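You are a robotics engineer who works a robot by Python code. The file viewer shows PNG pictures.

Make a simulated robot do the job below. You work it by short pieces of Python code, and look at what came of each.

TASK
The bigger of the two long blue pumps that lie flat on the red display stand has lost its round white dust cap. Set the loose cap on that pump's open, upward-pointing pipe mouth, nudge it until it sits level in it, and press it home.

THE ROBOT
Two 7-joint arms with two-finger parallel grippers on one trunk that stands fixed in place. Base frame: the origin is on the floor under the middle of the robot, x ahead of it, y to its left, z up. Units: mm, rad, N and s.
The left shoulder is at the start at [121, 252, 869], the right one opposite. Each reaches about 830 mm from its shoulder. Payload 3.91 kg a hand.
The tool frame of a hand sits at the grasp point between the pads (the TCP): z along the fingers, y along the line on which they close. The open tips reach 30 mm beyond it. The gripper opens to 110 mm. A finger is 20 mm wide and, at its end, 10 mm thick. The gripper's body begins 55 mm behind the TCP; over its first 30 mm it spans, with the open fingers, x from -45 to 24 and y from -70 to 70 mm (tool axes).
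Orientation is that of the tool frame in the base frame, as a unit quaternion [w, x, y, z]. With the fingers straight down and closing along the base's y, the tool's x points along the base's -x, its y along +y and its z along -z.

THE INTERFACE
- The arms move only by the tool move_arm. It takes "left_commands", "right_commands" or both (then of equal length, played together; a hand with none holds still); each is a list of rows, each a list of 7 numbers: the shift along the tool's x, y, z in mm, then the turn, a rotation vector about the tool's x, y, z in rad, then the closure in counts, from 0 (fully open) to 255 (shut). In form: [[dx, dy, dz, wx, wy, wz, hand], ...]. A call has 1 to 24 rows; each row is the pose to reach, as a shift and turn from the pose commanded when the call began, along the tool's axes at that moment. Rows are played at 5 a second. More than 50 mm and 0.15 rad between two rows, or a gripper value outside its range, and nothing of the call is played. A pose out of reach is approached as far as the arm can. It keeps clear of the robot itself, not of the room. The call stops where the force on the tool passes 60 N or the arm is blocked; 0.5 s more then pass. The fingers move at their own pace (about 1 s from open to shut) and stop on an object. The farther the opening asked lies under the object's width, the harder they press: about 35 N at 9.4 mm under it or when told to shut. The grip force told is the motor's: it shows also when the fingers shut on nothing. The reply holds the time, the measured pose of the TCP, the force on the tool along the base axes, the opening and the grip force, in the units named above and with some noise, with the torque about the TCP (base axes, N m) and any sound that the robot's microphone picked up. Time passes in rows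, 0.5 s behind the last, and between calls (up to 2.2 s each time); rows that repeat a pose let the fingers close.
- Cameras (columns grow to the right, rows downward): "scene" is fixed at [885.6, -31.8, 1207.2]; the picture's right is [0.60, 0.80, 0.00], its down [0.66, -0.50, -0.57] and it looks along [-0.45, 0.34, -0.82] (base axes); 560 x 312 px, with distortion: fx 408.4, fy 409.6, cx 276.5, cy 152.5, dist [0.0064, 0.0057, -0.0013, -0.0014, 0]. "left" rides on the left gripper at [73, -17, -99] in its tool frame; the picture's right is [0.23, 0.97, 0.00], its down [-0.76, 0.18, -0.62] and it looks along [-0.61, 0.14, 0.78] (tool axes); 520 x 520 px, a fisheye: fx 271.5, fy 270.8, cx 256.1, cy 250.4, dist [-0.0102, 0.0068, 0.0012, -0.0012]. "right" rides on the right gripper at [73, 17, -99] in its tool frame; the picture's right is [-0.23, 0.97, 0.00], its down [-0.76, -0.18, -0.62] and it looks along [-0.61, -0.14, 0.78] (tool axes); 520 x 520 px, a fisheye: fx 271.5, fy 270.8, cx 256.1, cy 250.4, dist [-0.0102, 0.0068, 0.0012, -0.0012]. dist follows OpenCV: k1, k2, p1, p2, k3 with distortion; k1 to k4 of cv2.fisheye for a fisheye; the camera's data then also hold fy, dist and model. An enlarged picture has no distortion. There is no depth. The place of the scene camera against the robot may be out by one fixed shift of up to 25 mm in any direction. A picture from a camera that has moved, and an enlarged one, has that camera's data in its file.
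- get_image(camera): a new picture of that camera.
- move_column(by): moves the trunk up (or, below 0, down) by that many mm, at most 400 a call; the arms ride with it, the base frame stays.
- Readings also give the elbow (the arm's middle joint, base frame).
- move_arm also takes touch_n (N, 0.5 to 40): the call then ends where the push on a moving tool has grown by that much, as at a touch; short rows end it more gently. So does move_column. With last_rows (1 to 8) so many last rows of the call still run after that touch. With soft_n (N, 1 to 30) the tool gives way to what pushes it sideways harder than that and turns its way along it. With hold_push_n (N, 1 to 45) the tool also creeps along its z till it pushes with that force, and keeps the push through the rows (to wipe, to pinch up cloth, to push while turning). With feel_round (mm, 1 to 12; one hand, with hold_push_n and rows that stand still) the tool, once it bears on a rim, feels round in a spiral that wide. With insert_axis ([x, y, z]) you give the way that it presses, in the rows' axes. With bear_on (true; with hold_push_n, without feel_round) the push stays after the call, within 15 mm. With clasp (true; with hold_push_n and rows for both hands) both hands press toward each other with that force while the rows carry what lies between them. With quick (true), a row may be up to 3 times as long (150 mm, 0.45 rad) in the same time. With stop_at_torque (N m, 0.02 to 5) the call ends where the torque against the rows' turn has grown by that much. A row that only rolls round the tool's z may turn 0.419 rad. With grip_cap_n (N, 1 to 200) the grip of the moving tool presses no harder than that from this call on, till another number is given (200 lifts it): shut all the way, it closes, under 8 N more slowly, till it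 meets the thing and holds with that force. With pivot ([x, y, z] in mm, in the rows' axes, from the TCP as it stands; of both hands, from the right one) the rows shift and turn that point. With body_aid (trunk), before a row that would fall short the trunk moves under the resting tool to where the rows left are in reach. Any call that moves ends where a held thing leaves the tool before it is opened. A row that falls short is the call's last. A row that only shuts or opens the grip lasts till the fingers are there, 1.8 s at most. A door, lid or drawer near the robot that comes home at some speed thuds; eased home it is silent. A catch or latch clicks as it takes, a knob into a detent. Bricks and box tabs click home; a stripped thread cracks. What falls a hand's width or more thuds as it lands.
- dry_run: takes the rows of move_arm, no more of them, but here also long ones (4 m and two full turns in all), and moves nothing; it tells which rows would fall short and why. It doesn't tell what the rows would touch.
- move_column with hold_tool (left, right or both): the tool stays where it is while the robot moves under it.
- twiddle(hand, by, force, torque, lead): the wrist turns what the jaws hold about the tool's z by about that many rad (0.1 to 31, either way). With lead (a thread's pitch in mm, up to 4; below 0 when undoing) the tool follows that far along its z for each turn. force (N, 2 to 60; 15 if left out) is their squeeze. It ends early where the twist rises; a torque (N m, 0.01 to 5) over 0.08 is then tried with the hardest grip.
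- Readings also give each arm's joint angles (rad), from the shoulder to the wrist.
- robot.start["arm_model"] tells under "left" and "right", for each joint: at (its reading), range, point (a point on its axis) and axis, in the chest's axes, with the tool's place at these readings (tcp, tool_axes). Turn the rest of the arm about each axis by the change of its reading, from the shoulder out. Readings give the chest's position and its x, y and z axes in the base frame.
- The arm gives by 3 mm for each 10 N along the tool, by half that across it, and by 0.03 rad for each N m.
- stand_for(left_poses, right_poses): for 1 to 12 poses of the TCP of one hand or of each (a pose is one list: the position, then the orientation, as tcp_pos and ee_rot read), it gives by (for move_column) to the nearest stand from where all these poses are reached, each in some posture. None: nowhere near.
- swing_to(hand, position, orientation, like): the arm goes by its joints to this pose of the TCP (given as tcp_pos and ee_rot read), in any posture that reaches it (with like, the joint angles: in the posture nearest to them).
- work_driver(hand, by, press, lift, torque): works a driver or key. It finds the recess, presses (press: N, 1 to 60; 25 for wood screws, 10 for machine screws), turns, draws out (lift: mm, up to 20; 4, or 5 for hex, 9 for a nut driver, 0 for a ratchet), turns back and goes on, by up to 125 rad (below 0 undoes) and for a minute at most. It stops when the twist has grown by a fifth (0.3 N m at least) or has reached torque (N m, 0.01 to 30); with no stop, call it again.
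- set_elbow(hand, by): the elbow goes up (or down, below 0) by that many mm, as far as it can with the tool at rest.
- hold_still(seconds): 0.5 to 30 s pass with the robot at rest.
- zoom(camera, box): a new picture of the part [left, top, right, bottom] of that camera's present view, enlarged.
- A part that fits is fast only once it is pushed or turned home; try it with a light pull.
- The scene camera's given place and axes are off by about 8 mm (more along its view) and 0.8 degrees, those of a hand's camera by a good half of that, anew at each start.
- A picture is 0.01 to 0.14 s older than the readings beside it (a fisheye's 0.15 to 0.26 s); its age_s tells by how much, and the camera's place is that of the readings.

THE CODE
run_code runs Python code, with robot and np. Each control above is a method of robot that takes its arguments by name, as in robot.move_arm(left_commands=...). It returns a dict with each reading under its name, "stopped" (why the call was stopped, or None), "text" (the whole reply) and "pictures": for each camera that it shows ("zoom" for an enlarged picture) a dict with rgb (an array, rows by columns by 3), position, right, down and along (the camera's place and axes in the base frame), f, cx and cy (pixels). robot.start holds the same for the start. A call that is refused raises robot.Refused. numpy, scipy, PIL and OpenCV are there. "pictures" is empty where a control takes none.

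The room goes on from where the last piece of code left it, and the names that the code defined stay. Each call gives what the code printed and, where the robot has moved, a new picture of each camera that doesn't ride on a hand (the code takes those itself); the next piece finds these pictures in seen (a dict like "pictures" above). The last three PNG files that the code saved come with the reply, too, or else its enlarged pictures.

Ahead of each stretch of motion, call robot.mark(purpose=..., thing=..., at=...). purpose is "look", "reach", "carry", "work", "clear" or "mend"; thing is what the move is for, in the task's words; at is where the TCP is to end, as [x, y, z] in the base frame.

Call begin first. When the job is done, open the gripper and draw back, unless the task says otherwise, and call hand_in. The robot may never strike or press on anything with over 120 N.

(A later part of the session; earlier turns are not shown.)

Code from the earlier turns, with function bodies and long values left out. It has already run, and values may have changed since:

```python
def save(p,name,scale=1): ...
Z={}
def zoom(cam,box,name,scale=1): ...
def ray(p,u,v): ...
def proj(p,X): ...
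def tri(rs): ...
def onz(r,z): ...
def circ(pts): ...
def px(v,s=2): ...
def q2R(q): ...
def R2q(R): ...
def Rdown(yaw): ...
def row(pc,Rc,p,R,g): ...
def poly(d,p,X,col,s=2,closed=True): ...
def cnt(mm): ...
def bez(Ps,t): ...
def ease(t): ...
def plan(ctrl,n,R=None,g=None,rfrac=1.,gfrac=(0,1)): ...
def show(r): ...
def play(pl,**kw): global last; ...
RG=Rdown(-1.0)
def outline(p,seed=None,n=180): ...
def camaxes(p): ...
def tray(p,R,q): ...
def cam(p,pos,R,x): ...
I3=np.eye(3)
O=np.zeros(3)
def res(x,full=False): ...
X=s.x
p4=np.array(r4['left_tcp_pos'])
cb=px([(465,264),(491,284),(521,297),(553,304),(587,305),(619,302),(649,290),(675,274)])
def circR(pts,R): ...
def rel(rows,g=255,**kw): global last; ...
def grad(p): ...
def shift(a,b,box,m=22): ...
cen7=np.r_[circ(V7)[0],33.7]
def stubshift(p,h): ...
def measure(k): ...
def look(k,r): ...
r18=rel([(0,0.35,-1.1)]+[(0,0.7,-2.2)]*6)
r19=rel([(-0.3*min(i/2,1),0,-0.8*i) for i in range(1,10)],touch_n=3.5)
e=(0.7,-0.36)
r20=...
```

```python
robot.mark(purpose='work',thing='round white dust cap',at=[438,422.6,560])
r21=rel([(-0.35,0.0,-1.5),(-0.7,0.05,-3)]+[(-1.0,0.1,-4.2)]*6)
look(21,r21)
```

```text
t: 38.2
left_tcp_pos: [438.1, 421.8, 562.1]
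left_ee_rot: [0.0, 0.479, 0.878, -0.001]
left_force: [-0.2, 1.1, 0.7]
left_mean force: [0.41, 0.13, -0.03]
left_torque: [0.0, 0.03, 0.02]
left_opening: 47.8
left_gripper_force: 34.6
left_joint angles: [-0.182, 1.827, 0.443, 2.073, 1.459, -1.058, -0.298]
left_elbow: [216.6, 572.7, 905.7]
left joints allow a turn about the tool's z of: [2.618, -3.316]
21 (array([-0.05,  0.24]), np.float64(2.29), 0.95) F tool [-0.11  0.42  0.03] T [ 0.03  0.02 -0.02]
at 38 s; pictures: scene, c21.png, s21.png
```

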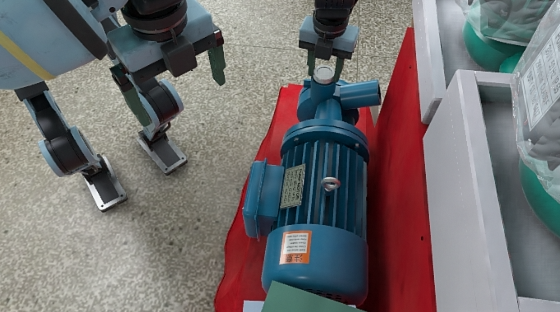

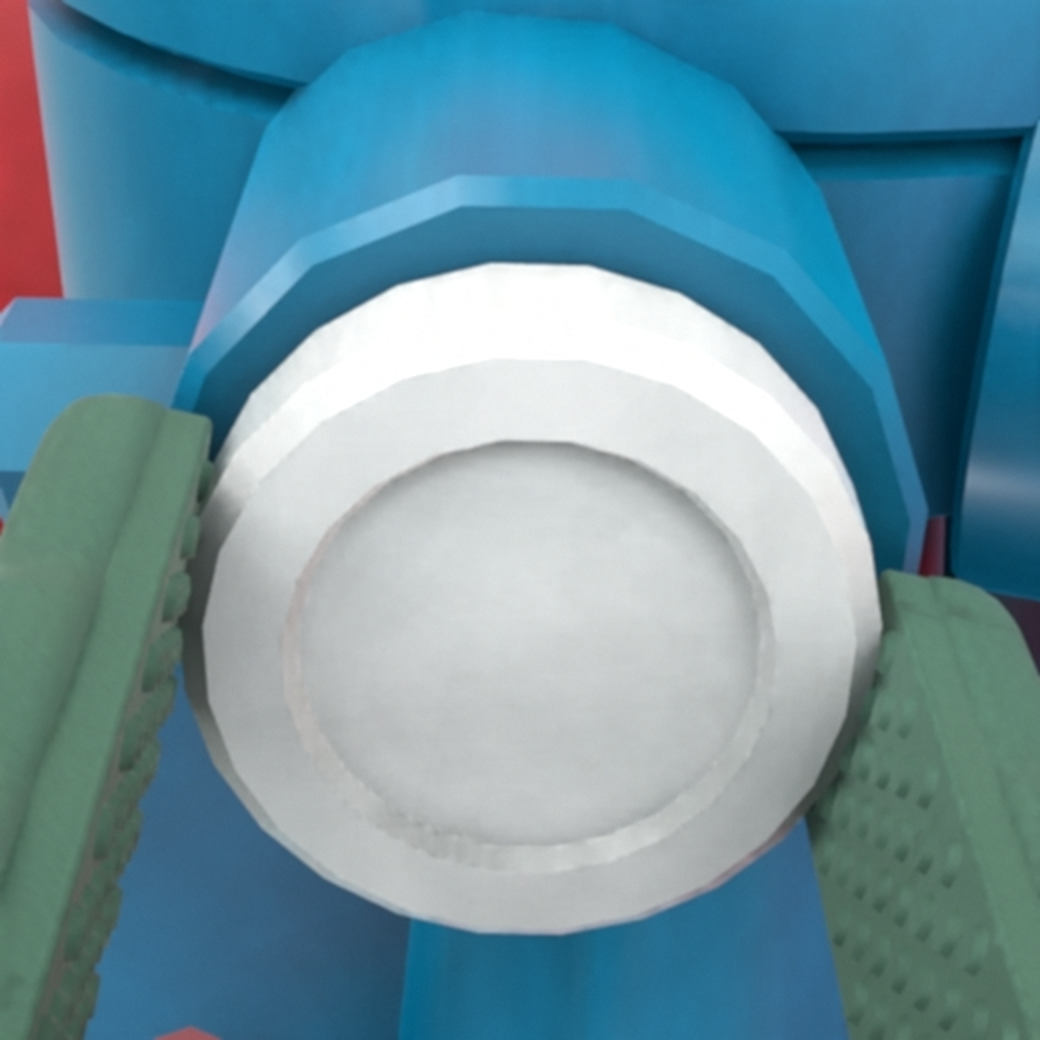

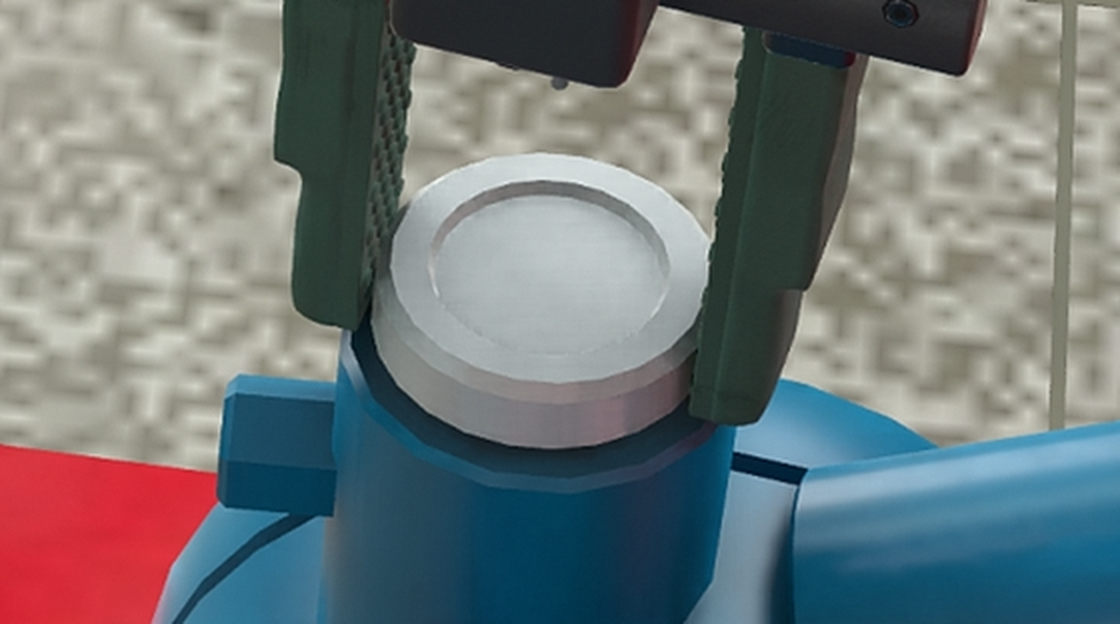

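```python
robot.mark(purpose='mend',thing='round white dust cap',at=[438,422.4,559.5])
r22=rel([(0.2,0.1,1.3),(0.4,0.15,2.6)]+[(0.6,0.15,3.6)]*6)
look(22,r22)
```

```text
t: 39.9
left_tcp_pos: [438.2, 420.8, 559.6]
left_ee_rot: [0.0, 0.48, 0.877, -0.001]
left_force: [-0.5, -0.2, 4.5]
left_mean force: [-0.59, 0.65, 5.1]
left_torque: [0.02, 0.01, 0.02]
left_opening: 47.8
left_gripper_force: 34.1
left_joint angles: [-0.188, 1.833, 0.443, 2.072, 1.459, -1.051, -0.297]
left_elbow: [216.2, 569.1, 904.6]
left joints allow a turn about the tool's z of: [2.618, -3.316]
22 (array([0.3 , 0.09]), np.float64(1.0), 0.96) F tool [ 0.87 -0.15 -5.1 ] T [-0.    0.02 -0.02]
at 40 s; pictures: scene, c22.png, s22.png
```

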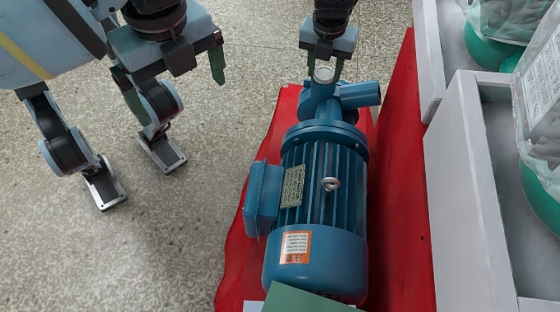

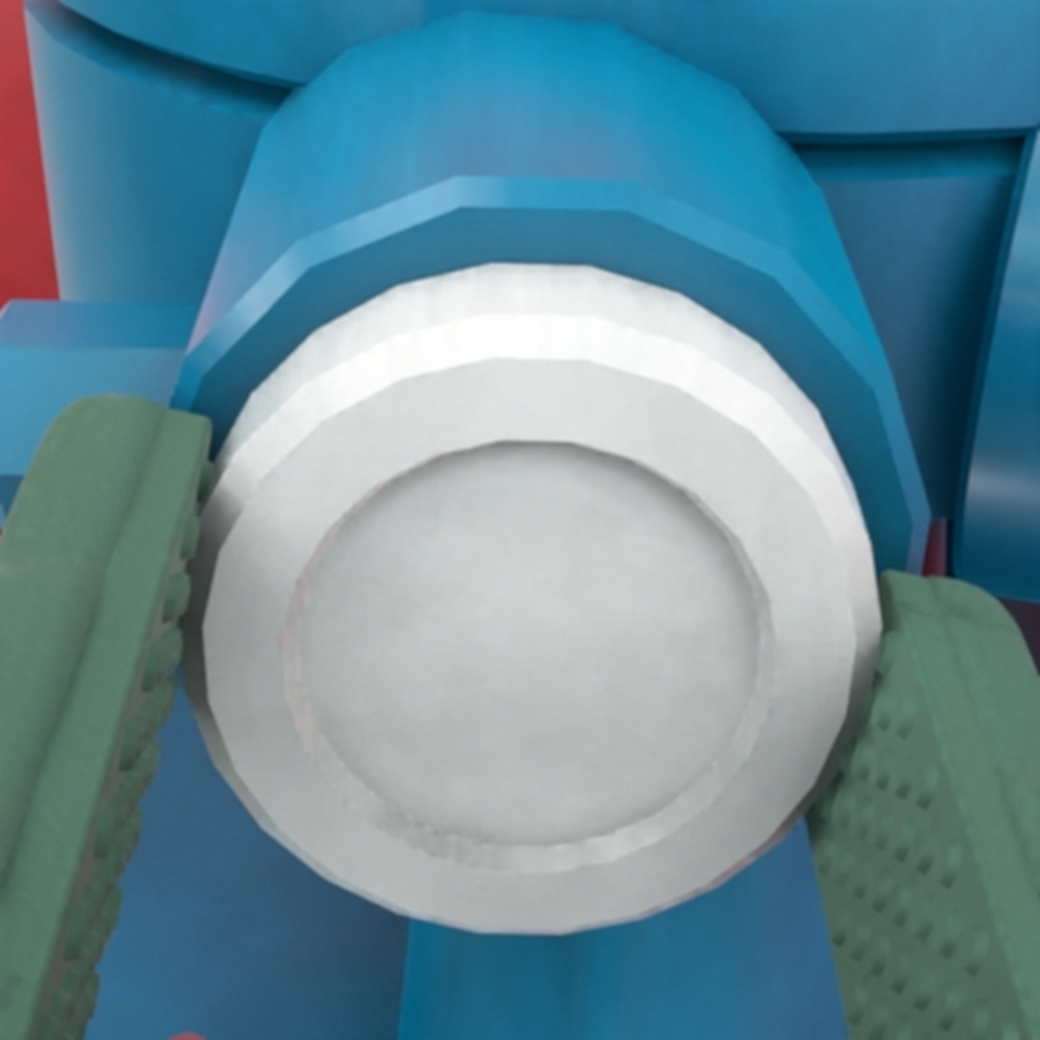

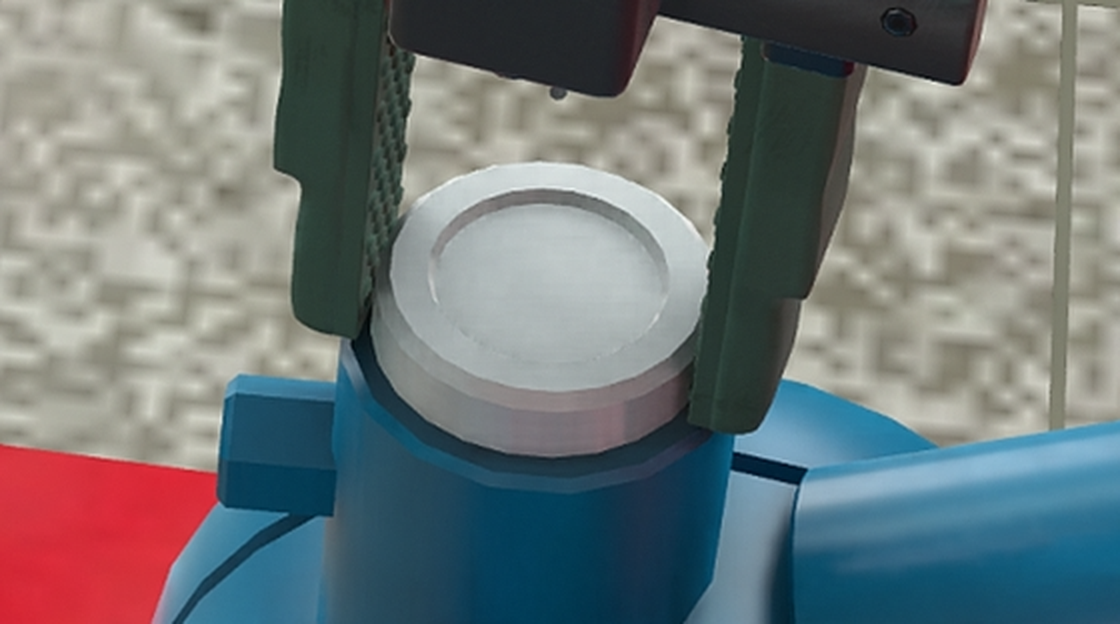

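```python
# fingertips against the cap's lower edge, in the scene picture s4
zc=p4[2]-32+25
cc=circR([onz(ray(Z['s4'],*u),zc) for u in cb],24.6)
for dz in [0,1,2,4]:
    a,b=[onz(ray(Z['s4'],*px(u)),zc+dz) for u in [(430,219),(688,283)]]
    print('tips',dz,'mm over cap bottom -> near corners in tool axes from cap centre',RG.T@(a-np.r_[cc,zc]),RG.T@(b-np.r_[cc,zc]))
q=cam(Z['f3'],O,I3,X)
for z in [30,32,33,34]:
    A=[onz(ray(q,*px(u)),z) for u in [(325,519),(694,602),(220,495),(784,623),(732,735)]]
    print(z,'opening change',round((A[3][1]-A[2][1])-(A[1][1]-A[0][1]),2),'(true 26.3) far corner from cap centre',round(A[4][0]+0.4,2))
```

```text
tips 0 mm over cap bottom -> near corners in tool axes from cap centre [-10.53 -24.01   0.  ] [-10.42  25.79   0.  ]
tips 1 mm over cap bottom -> near corners in tool axes from cap centre [-11.6  -23.76  -1.  ] [-11.49  25.96  -1.  ]
tips 2 mm over cap bottom -> near corners in tool axes from cap centre [-12.67 -23.51  -2.  ] [-12.56  26.13  -2.  ]
tips 4 mm over cap bottom -> near corners in tool axes from cap centre [-14.8 -23.   -4. ] [-14.69  26.47  -4.  ]
30 opening change 25.72 (true 26.3) far corner from cap centre -8.98
32 opening change 26.12 (true 26.3) far corner from cap centre -10.18
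33 opening change 26.32 (true 26.3) far corner from cap centre -10.77
34 opening change 26.52 (true 26.3) far corner from cap centre -11.37
at 40 s; pictures: none, as the robot has not moved
```

```python
robot.mark(purpose='reach',thing='top of the round white dust cap',at=[437.8,422.5,579])
g=cnt(58)
rows=[(-0.2,0,-1.2,0,0,0,255),(-0.2,0,-1.7,0,0,0,g),(-0.2,0,-1.8,0,0,0,g),(-0.2,0,-1.9,0,0,0,g),(-0.2,0,-2.0,0,0,0,g)]
r23=rel(rows)
if r23['left_opening']>54:
    r24=rel([(0.2,0,-4,0,0,0,g),(0.5,0.1,-11,0,0,0,g),(0.8,0.2,-16,0,0,0,g),(1.0,0.2,-18,0,0,0,cnt(52)),(1.0,0.2,-18,0,0,0,255)],grip_cap_n=15)
zoom('left',[190,130,320,260],'c24',2)
zoom('scene',[298,55,352,95],'s24',2)
zoom('right',[455,20,520,85],'r24',2)
```

```text
t: 41.2
left_tcp_pos: [438.5, 420.8, 558.9]
left_ee_rot: [0.001, 0.48, 0.877, 0.0]
left_force: [0.4, -0.2, -0.2]
left_torque: [0.0, 0.01, 0.02]
left_opening: 58.3
left_gripper_force: 0.0
left_joint angles: [-0.19, 1.833, 0.443, 2.072, 1.457, -1.049, -0.295]
left_elbow: [221.1, 570.5, 903.9]
left joints allow a turn about the tool's z of: [2.618, -3.316]
t: 44.9
left_tcp_pos: [437.4, 423.2, 577.6]
left_ee_rot: [0.001, 0.48, 0.877, -0.001]
left_force: [-0.3, -0.9, 0.4]
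left_torque: [-0.05, 0.02, 0.0]
left_opening: 0.0
left_gripper_force: 27.5
left_joint angles: [-0.124, 1.796, 0.445, 2.091, 1.477, -1.117, -0.318]
left_elbow: [203.9, 574.7, 903.2]
left joints allow a turn about the tool's z of: [2.618, -3.316]
c24 (520, 520, 3) {'position': array([382.9, 475.5, 678.1]), 'right': array([0.7 , 0.72, 0.  ]), 'down': array([ 0.56, -0.54,  0.62]), 'along': array([ 0.45, -0.43, -0.78]), 'f': 989.3, 'cx': 264.5, 'cy': 483.3, 'age_s': 0.207}
s24 (312, 560, 3) {'position': array([ 885.6,  -31.8, 1207.2]), 'right': array([0.6, 0.8, 0. ]), 'down': array([ 0.66, -0.5 , -0.57]), 'along': array([-0.45,  0.34, -0.82]), 'f': 3199.2, 'cx': -100.1, 'cy': 760.5, 'age_s': 0.075}
r24 (520, 520, 3) {'position': array([435.4,  88.7, 890.5]), 'right': array([0.23, 0.97, 0.  ]), 'down': array([ 0.76, -0.18,  0.62]), 'along': array([ 0.61, -0.14, -0.78]), 'f': 420.9, 'cx': -382.8, 'cy': 902.4, 'age_s': 0.186}
at 45 s; pictures: scene, c24.png, s24.png, r24.png
```

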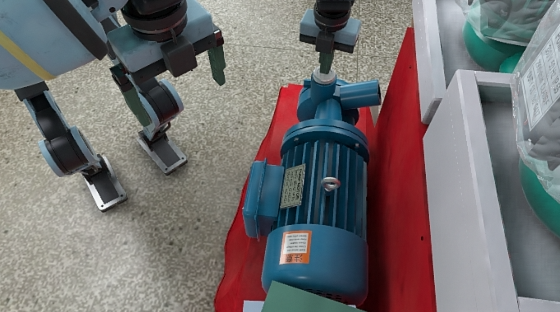

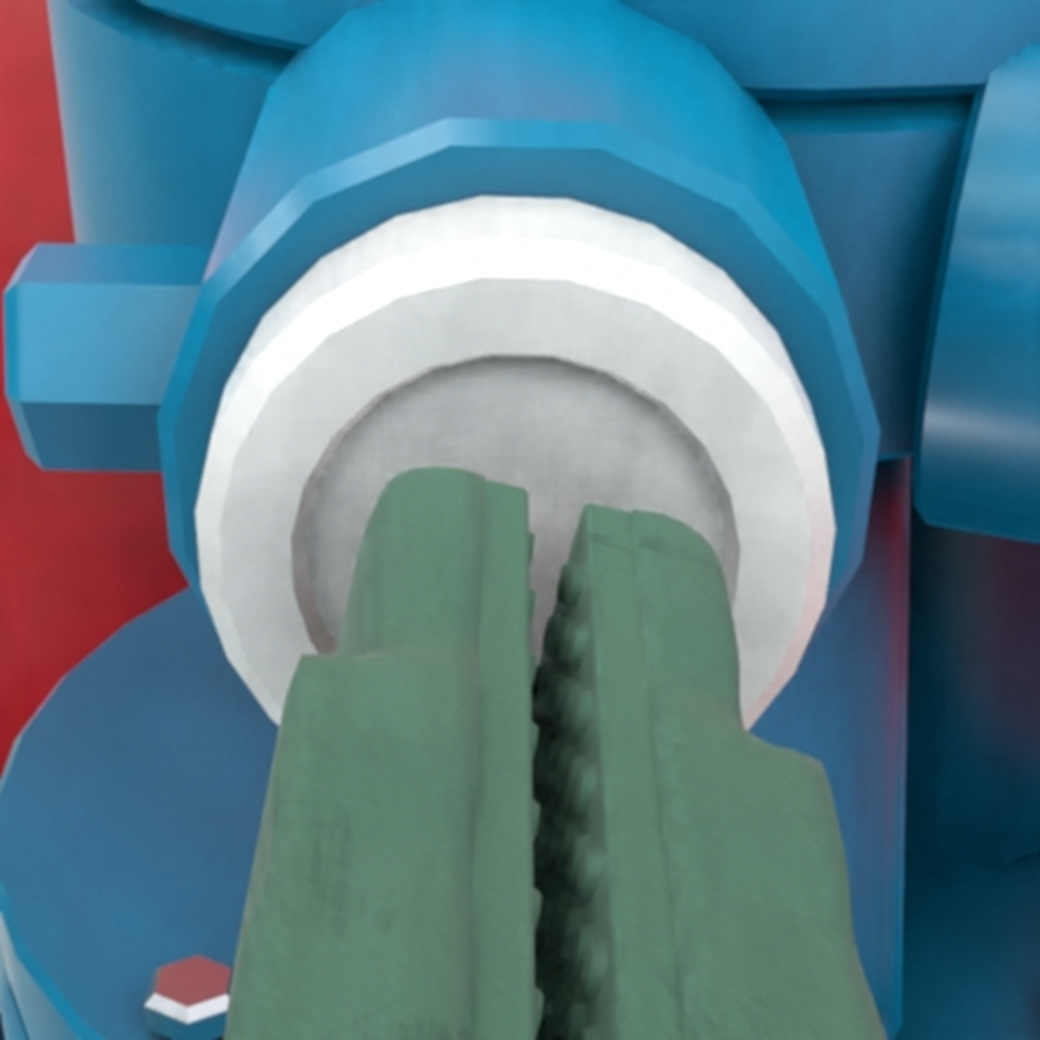

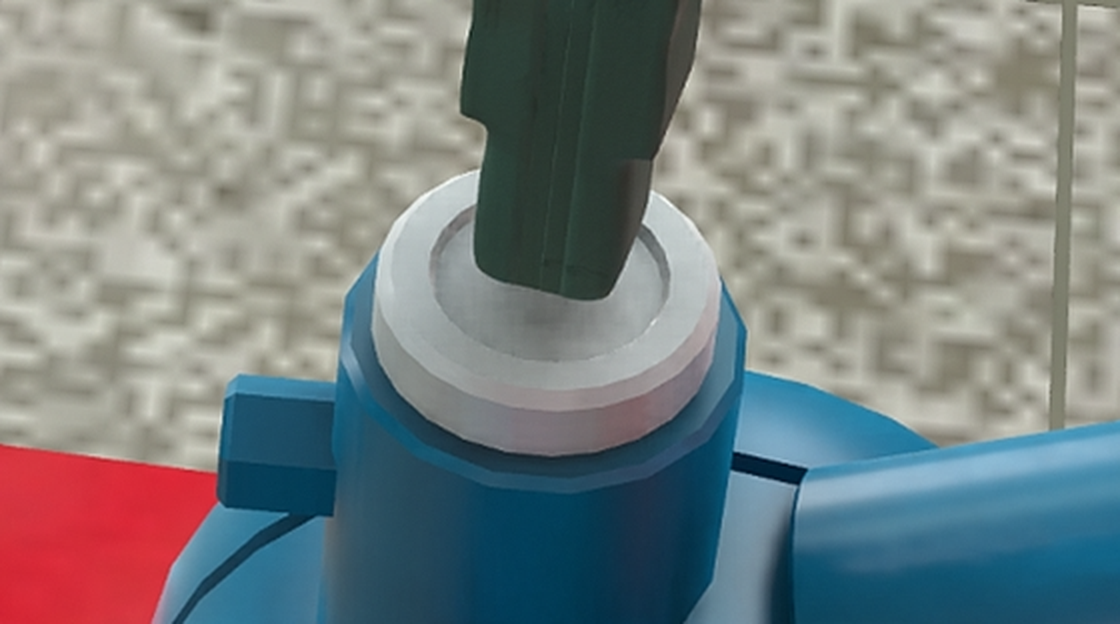

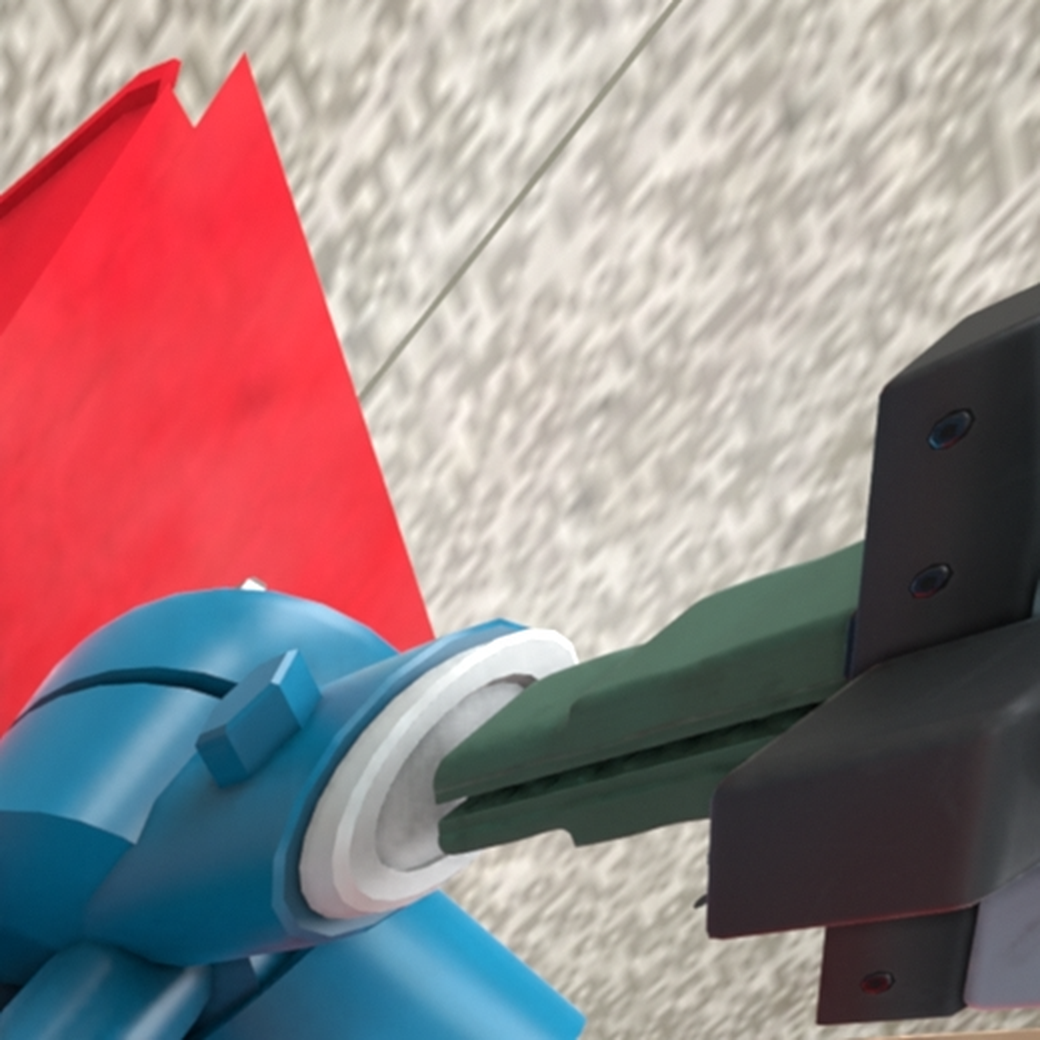

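```python
robot.mark(purpose='work',thing='round white dust cap',at=[437.6,422.8,565])
rows=[(0,0,3),(0,0,6),(0,0,8.5)]+[(0.3*(z-9.5),-0.09*(z-9.5),z) for z in [10.5,12.5,14.5,16.5,18.5,20,20,20,20,20]]
r25=rel(rows)
zoom('left',[190,130,320,260],'c25',2)
zoom('scene',[298,55,352,95],'s25',2)
print(shift(Z['s24'],Z['s25'],(215,160,340,208)))
print(RG.T@np.array(r25['left_mean force']),RG.T@np.array(r25['left_torque']))
```

```text
t: 47.6
left_tcp_pos: [437.5, 422.6, 570.8]
left_ee_rot: [0.003, 0.48, 0.877, 0.004]
left_force: [-4.1, 1.4, 27.8]
left_mean force: [-4.25, 1.79, 28.94]
left_torque: [0.05, 0.12, 0.01]
left_opening: 0.0
left_gripper_force: 27.5
left_joint angles: [-0.148, 1.808, 0.438, 2.08, 1.463, -1.086, -0.312]
left_elbow: [205.1, 572.8, 904.1]
left joints allow a turn about the tool's z of: [2.618, -3.316]
heard: snap
c25 (520, 520, 3) {'position': array([382.1, 475.7, 670.2]), 'right': array([0.7 , 0.72, 0.01]), 'down': array([ 0.56, -0.55,  0.63]), 'along': array([ 0.45, -0.43, -0.78]), 'f': 989.3, 'cx': 264.5, 'cy': 483.3, 'age_s': 0.215}
s25 (312, 560, 3) {'position': array([ 885.6,  -31.8, 1207.2]), 'right': array([0.6, 0.8, 0. ]), 'down': array([ 0.66, -0.5 , -0.57]), 'along': array([-0.45,  0.34, -0.82]), 'f': 3199.2, 'cx': -100.1, 'cy': 760.5, 'age_s': 0.116}
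(array([0.52, 2.83]), np.float32(0.80509377))
[  3.8   -2.61 -28.94] [ 0.07  0.11 -0.01]
at 48 s; pictures: scene, c25.png, s25.png
```

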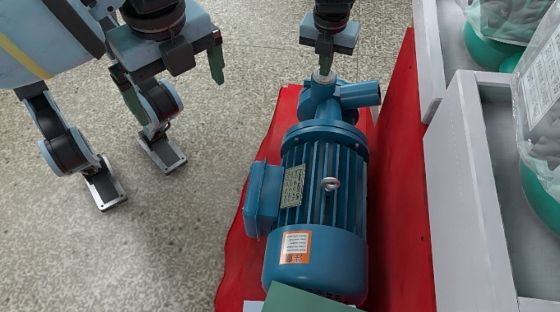

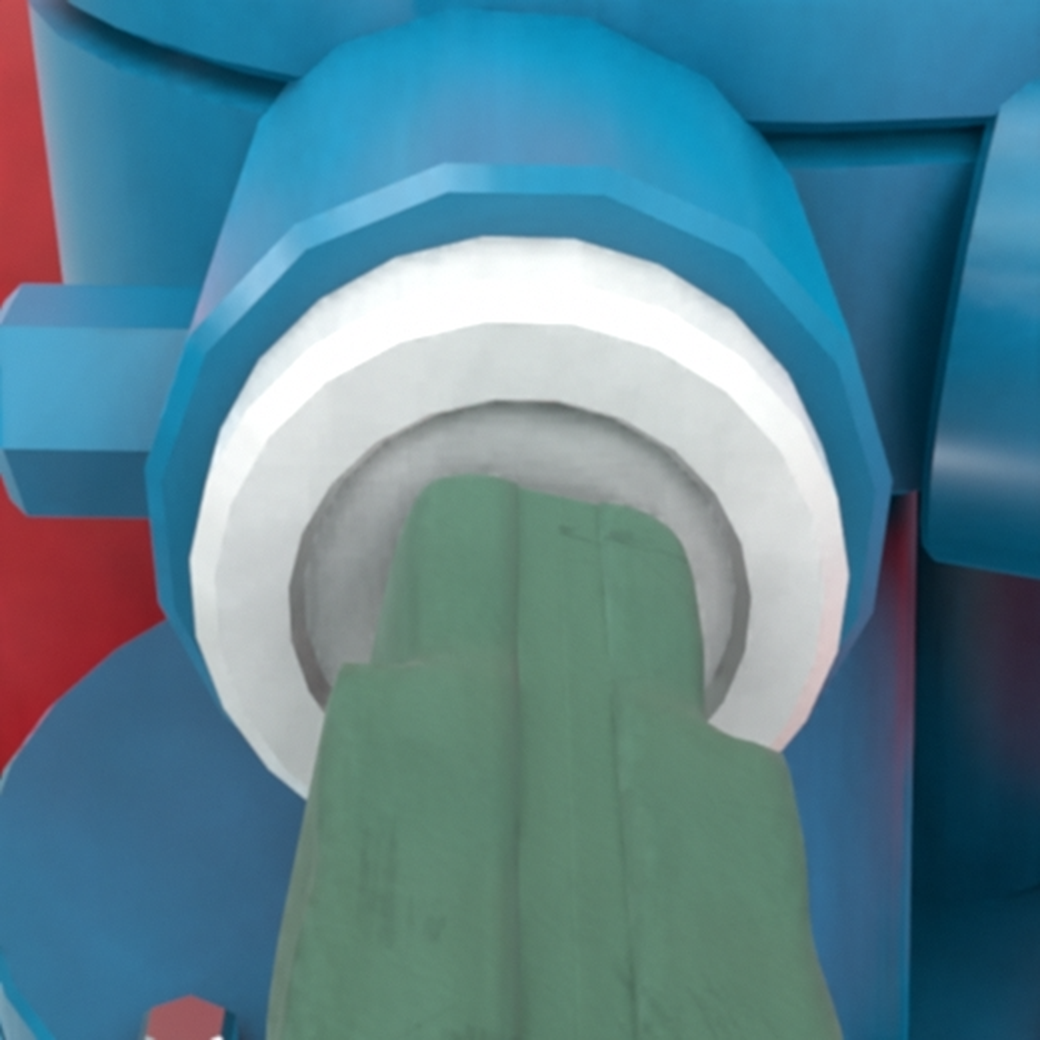

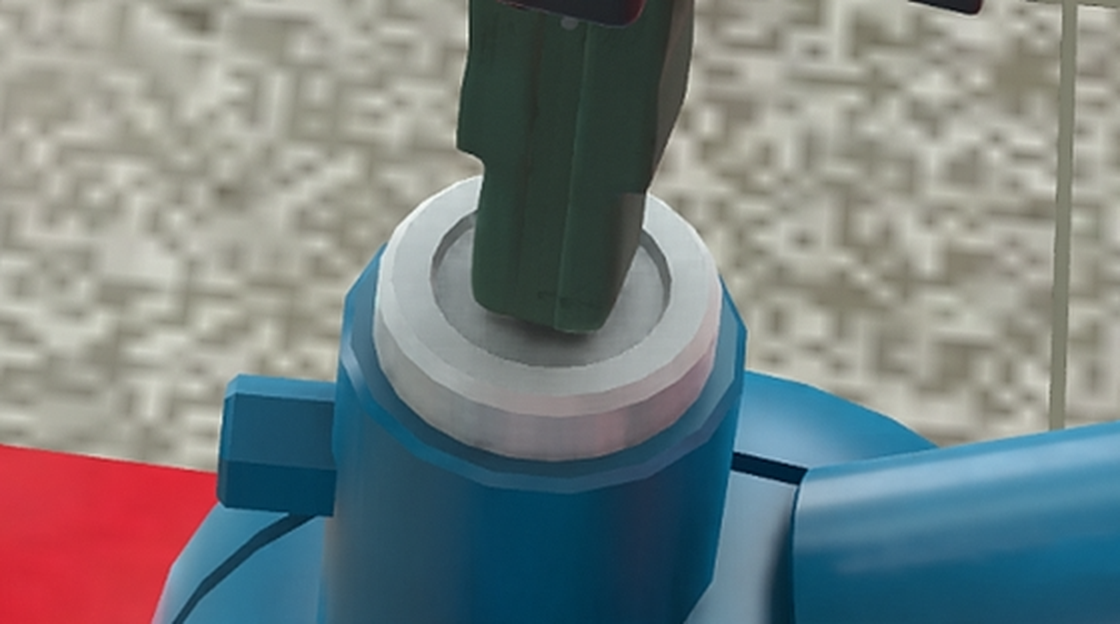

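```python
robot.mark(purpose='reach',thing='round white dust cap',at=[438,422,563])
cur=np.array([3.15,-0.945,20]); g=cnt(60)
W=[((2.2,-0.66,17),255),((0.9,-0.3,12.5),255),((0,0,7),255),((-0.3,0,3.2),255),((-0.5,0,2.6),g),((-0.6,0,2.4),g),((-0.7,0,2.6),g),((-0.8,0,2.8),g),((-0.8,0,3.0),g)]
r26=rel([tuple(np.array(p)-cur)+(0,0,0,gg) for p,gg in W])
zoom('scene',[298,55,352,95],'s26',2)
print(shift(Z['s25'],Z['s26'],(215,170,340,208)))
if r26['left_opening']>57:
    r27=rel([(0,-0.05,3),(-0.1,-0.1,8),(-0.1,-0.1,11.3)],g=g,touch_n=5)
    zoom('left',[190,130,320,260],'c27',2)
    zoom('scene',[298,55,352,95],'s27',2)
```

```text
t: 50.0
left_tcp_pos: [438.3, 420.7, 573.7]
left_ee_rot: [0.0, 0.479, 0.878, 0.0]
left_force: [-0.1, -0.4, -0.3]
left_torque: [0.01, 0.0, -0.03]
left_opening: 60.3
left_gripper_force: 0.0
left_joint angles: [-0.131, 1.808, 0.438, 2.089, 1.475, -1.103, -0.307]
left_elbow: [209.8, 572.6, 906.9]
left joints allow a turn about the tool's z of: [2.618, -3.316]
s26 (312, 560, 3) {'position': array([ 885.6,  -31.8, 1207.2]), 'right': array([0.6, 0.8, 0. ]), 'down': array([ 0.66, -0.5 , -0.57]), 'along': array([-0.45,  0.34, -0.82]), 'f': 3199.2, 'cx': -100.1, 'cy': 760.5, 'age_s': 0.057}
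(array([-0.03, -0.13]), np.float32(0.42591324))
t: 51.0
left_tcp_pos: [436.9, 421.8, 562.9]
left_ee_rot: [0.0, 0.479, 0.878, 0.0]
left_force: [-0.1, 0.9, -0.9]
left_torque: [-0.03, -0.04, -0.02]
left_opening: 60.3
left_gripper_force: 0.2
left_joint angles: [-0.169, 1.831, 0.433, 2.077, 1.463, -1.059, -0.298]
left_elbow: [214.3, 571.3, 907.5]
left joints allow a turn about the tool's z of: [2.618, -3.316]
c27 (520, 520, 3) {'position': array([382.5, 474.6, 663.3]), 'right': array([0.7 , 0.72, 0.  ]), 'down': array([ 0.56, -0.55,  0.62]), 'along': array([ 0.45, -0.43, -0.78]), 'f': 989.3, 'cx': 264.5, 'cy': 483.3, 'age_s': 0.226}
s27 (312, 560, 3) {'position': array([ 885.6,  -31.8, 1207.2]), 'right': array([0.6, 0.8, 0. ]), 'down': array([ 0.66, -0.5 , -0.57]), 'along': array([-0.45,  0.34, -0.82]), 'f': 3199.2, 'cx': -100.1, 'cy': 760.5, 'age_s': 0.06}
at 51 s; pictures: scene, s26.png, c27.png, s27.png
```

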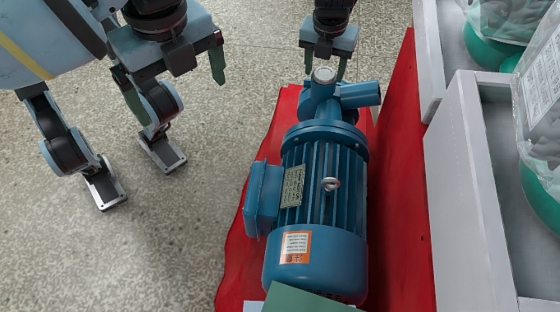

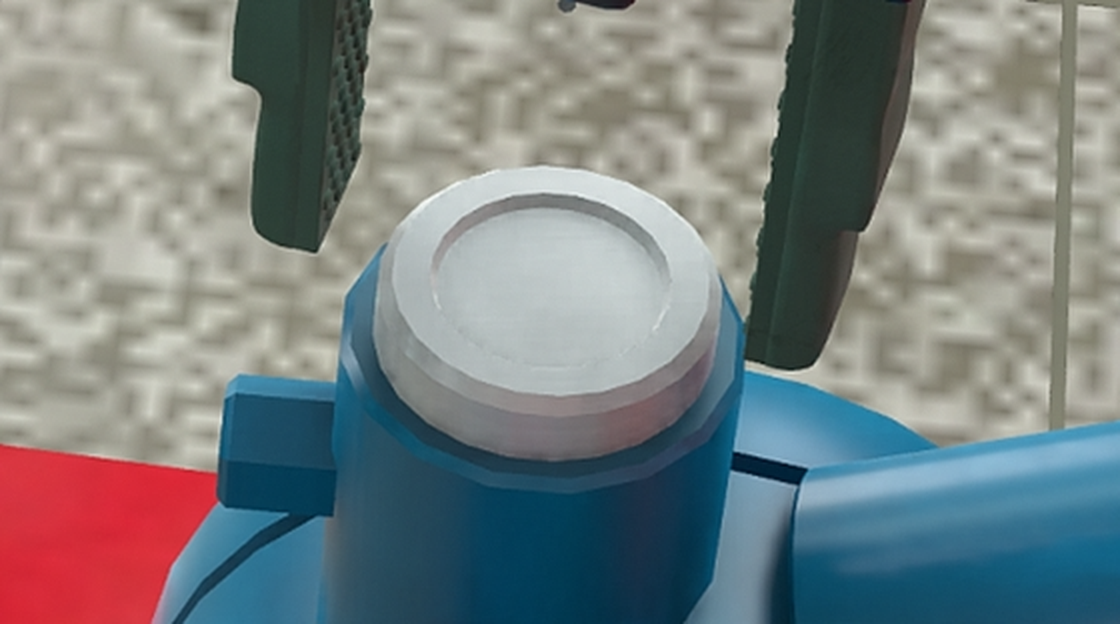

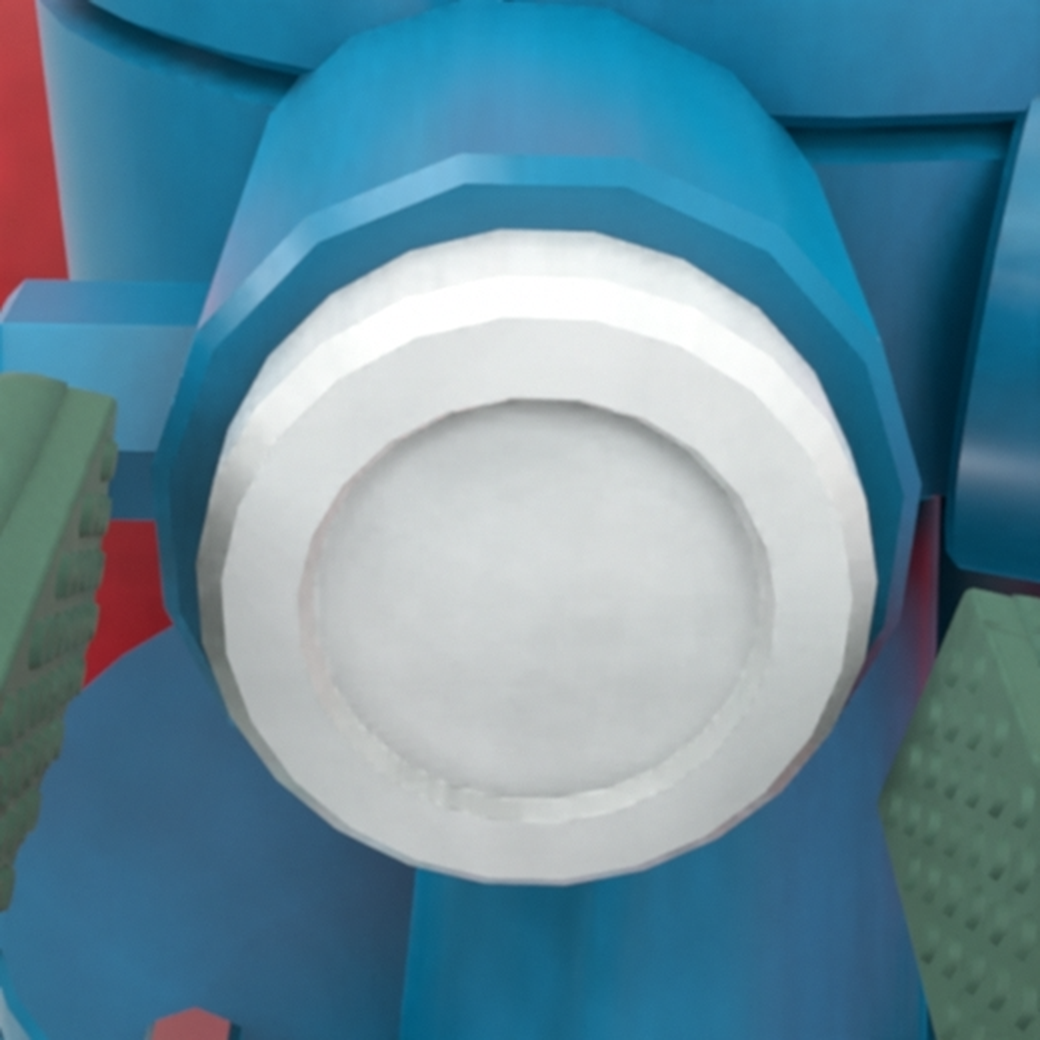

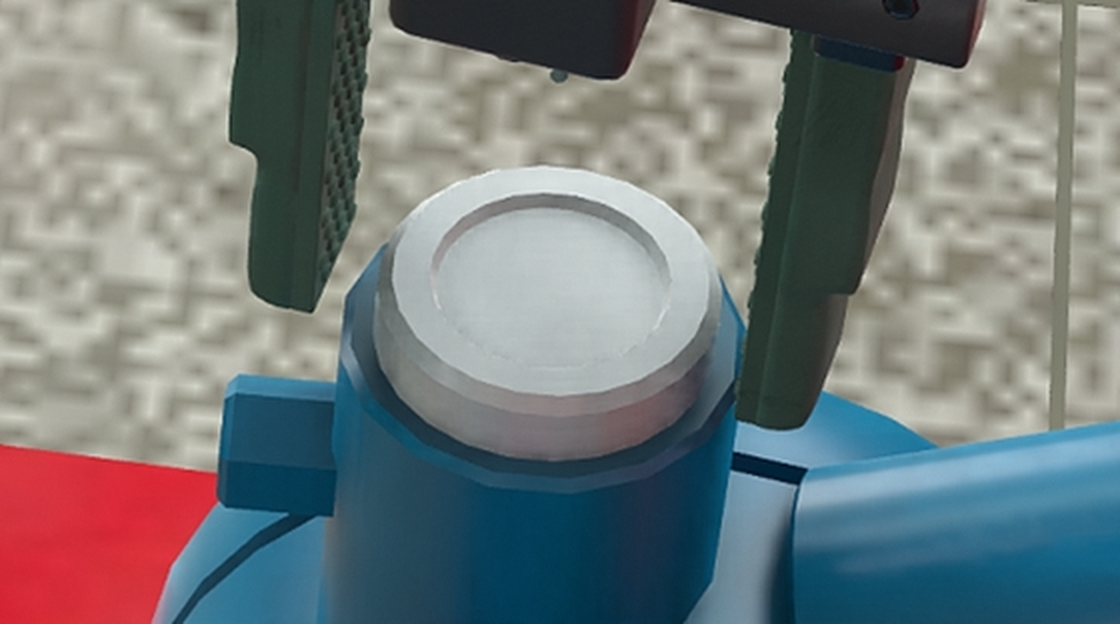

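```python
e=stubshift(Z['c27'],4.2)+cen7[:2]-[-0.4,0.65]; print(e)
dy=float(np.clip(e[1]+0.2,-1,1))
robot.mark(purpose='work',thing='round white dust cap',at=[437.5,422.2,563.5])
r28=rel([(0,dy,0,0,0,0,cnt(56)),(0,dy,0,0,0,0,255)]+[(0,dy,0,0,0,0,255)]*2,grip_cap_n=6)
zoom('scene',[298,55,352,95],'s28',2)
if 45<r28['left_opening']<51:
    r29=rel([(-0.15,0.05,-0.7)]+[(-0.3,0.1,-1.4)]*6)
    zoom('scene',[298,55,352,95],'s29',2)
    print(shift(Z['s27'],Z['s28'],(215,80,340,205)),shift(Z['s27'],Z['s29'],(215,80,340,205)))
```

```text
[0.75 0.04]
t: 53.2
left_tcp_pos: [437.2, 422.1, 563.1]
left_ee_rot: [0.0, 0.479, 0.878, 0.0]
left_force: [0.6, 1.0, 0.6]
left_mean force: [0.92, 0.57, 0.05]
left_torque: [0.01, 0.01, 0.01]
left_opening: 48.7
left_gripper_force: 3.5
left_joint angles: [-0.168, 1.831, 0.433, 2.077, 1.463, -1.059, -0.297]
left_elbow: [214.3, 571.3, 907.5]
left joints allow a turn about the tool's z of: [2.618, -3.316]
s28 (312, 560, 3) {'position': array([ 885.6,  -31.8, 1207.2]), 'right': array([0.6, 0.8, 0. ]), 'down': array([ 0.66, -0.5 , -0.57]), 'along': array([-0.45,  0.34, -0.82]), 'f': 3199.2, 'cx': -100.1, 'cy': 760.5, 'age_s': 0.067}
t: 54.7
left_tcp_pos: [437.3, 422.1, 563.1]
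left_ee_rot: [0.0, 0.479, 0.878, 0.0]
left_force: [-0.3, 0.0, -2.7]
left_mean force: [0.59, -0.28, -2.51]
left_torque: [0.01, -0.04, 0.0]
left_opening: 48.7
left_gripper_force: 3.8
left_joint angles: [-0.168, 1.829, 0.433, 2.075, 1.464, -1.059, -0.298]
left_elbow: [214.3, 571.3, 907.5]
left joints allow a turn about the tool's z of: [2.618, -3.316]
s29 (312, 560, 3) {'position': array([ 885.6,  -31.8, 1207.2]), 'right': array([0.6, 0.8, 0. ]), 'down': array([ 0.66, -0.5 , -0.57]), 'along': array([-0.45,  0.34, -0.82]), 'f': 3199.2, 'cx': -100.1, 'cy': 760.5, 'age_s': 0.105}
(array([-0.03, -0.01]), np.float32(0.9737421)) (array([-0.01, -0.04]), np.float32(0.9744919))
at 55 s; pictures: scene, s28.png, s29.png
```

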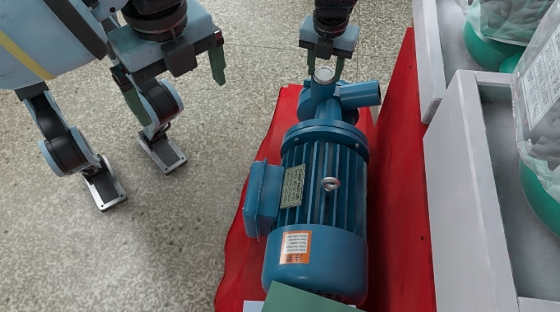

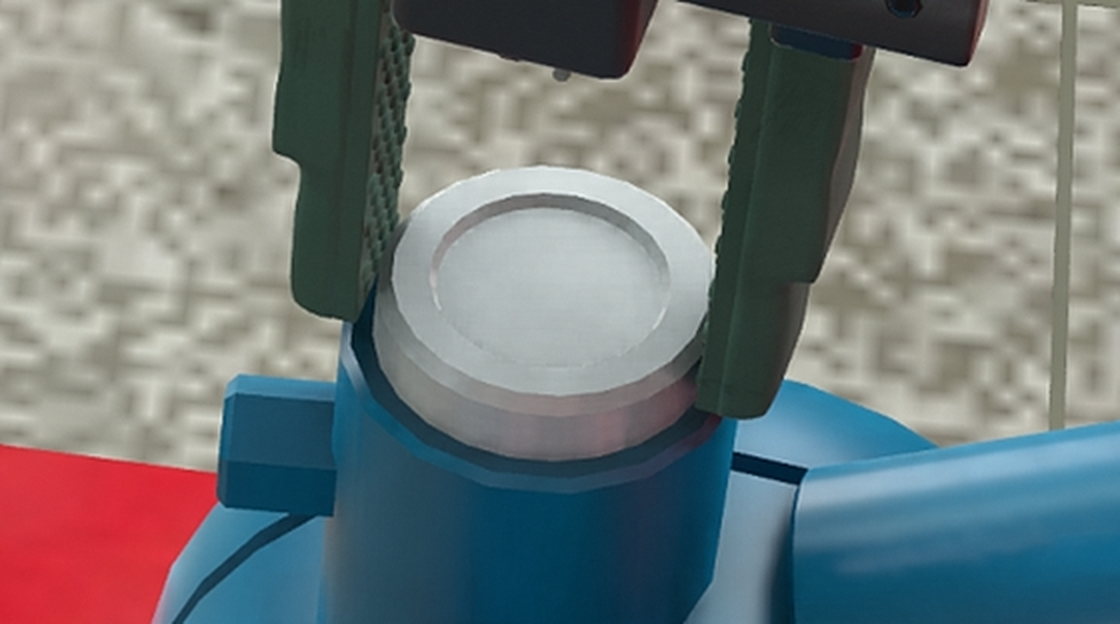

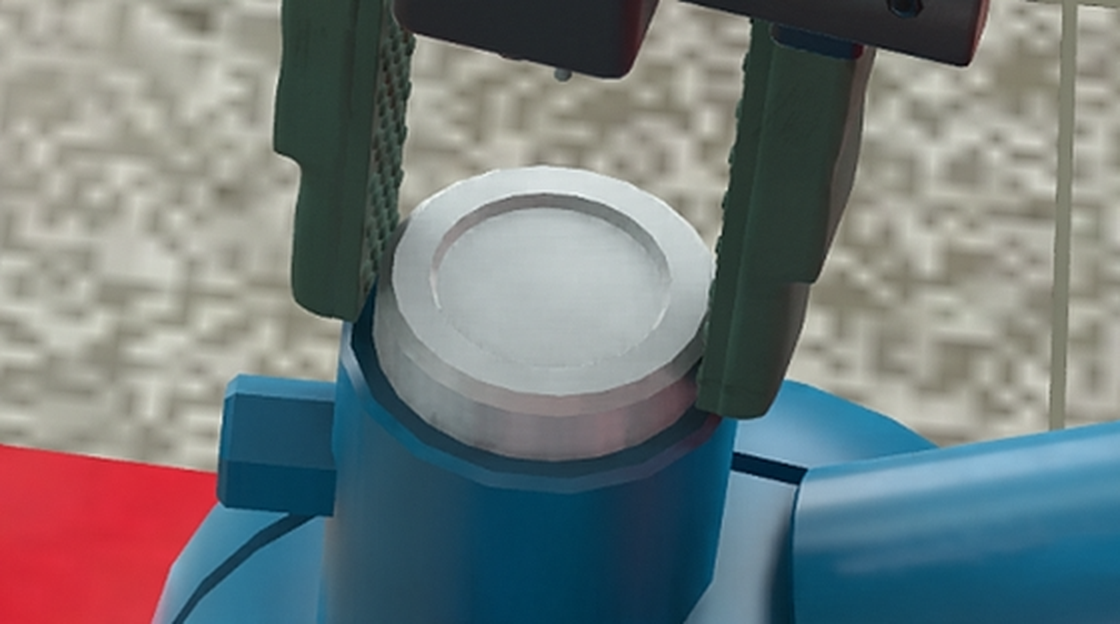

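```python
robot.mark(purpose='clear',thing='round white dust cap',at=[407,422,690])
d=RG.T@np.array([-30,0,0.])
rows=[(0,0,0,0,0,0,cnt(64))]
n=8
for i in range(1,n+1):
    u=ease(i/n); rows.append((d[0]*u*u,d[1]*u*u,-126*u,0,0,0,cnt(64)*(1-ease(i/5))))
r30=rel(rows)
zoom('scene',[298,55,352,95],'s30',2)
zoom('left',[190,110,340,260],'c30',2)
zoom('right',[455,20,520,85],'r30',2)
print(shift(Z['s27'],Z['s30'],(215,80,340,205)))
```

```text
t: 57.2
left_tcp_pos: [407.6, 421.4, 691.4]
left_ee_rot: [-0.002, 0.48, 0.877, 0.002]
left_force: [-0.5, -0.1, 0.8]
left_torque: [0.0, 0.04, 0.0]
left_opening: 109.6
left_gripper_force: 0.0
left_joint angles: [0.251, 1.548, 0.553, 2.239, 1.587, -1.63, -0.344]
left_elbow: [148.7, 586.7, 863.9]
left joints allow a turn about the tool's z of: [2.618, -3.316]
s30 (312, 560, 3) {'position': array([ 885.6,  -31.8, 1207.2]), 'right': array([0.6, 0.8, 0. ]), 'down': array([ 0.66, -0.5 , -0.57]), 'along': array([-0.45,  0.34, -0.82]), 'f': 3199.2, 'cx': -100.1, 'cy': 760.5, 'age_s': 0.079}
c30 (520, 520, 3) {'position': array([354.2, 475. , 791.8]), 'right': array([0.7 , 0.72, 0.  ]), 'down': array([ 0.56, -0.55,  0.62]), 'along': array([ 0.45, -0.43, -0.79]), 'f': 823.6, 'cx': 227.3, 'cy': 489.4, 'age_s': 0.212}
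r30 (520, 520, 3) {'position': array([435.4,  88.6, 890.5]), 'right': array([0.23, 0.97, 0.  ]), 'down': array([ 0.76, -0.18,  0.62]), 'along': array([ 0.61, -0.14, -0.78]), 'f': 420.9, 'cx': -382.8, 'cy': 902.4, 'age_s': 0.19}
(array([0.01, 0.03]), np.float32(0.96228653))
at 57 s; pictures: scene, s30.png, c30.png, r30.png
```

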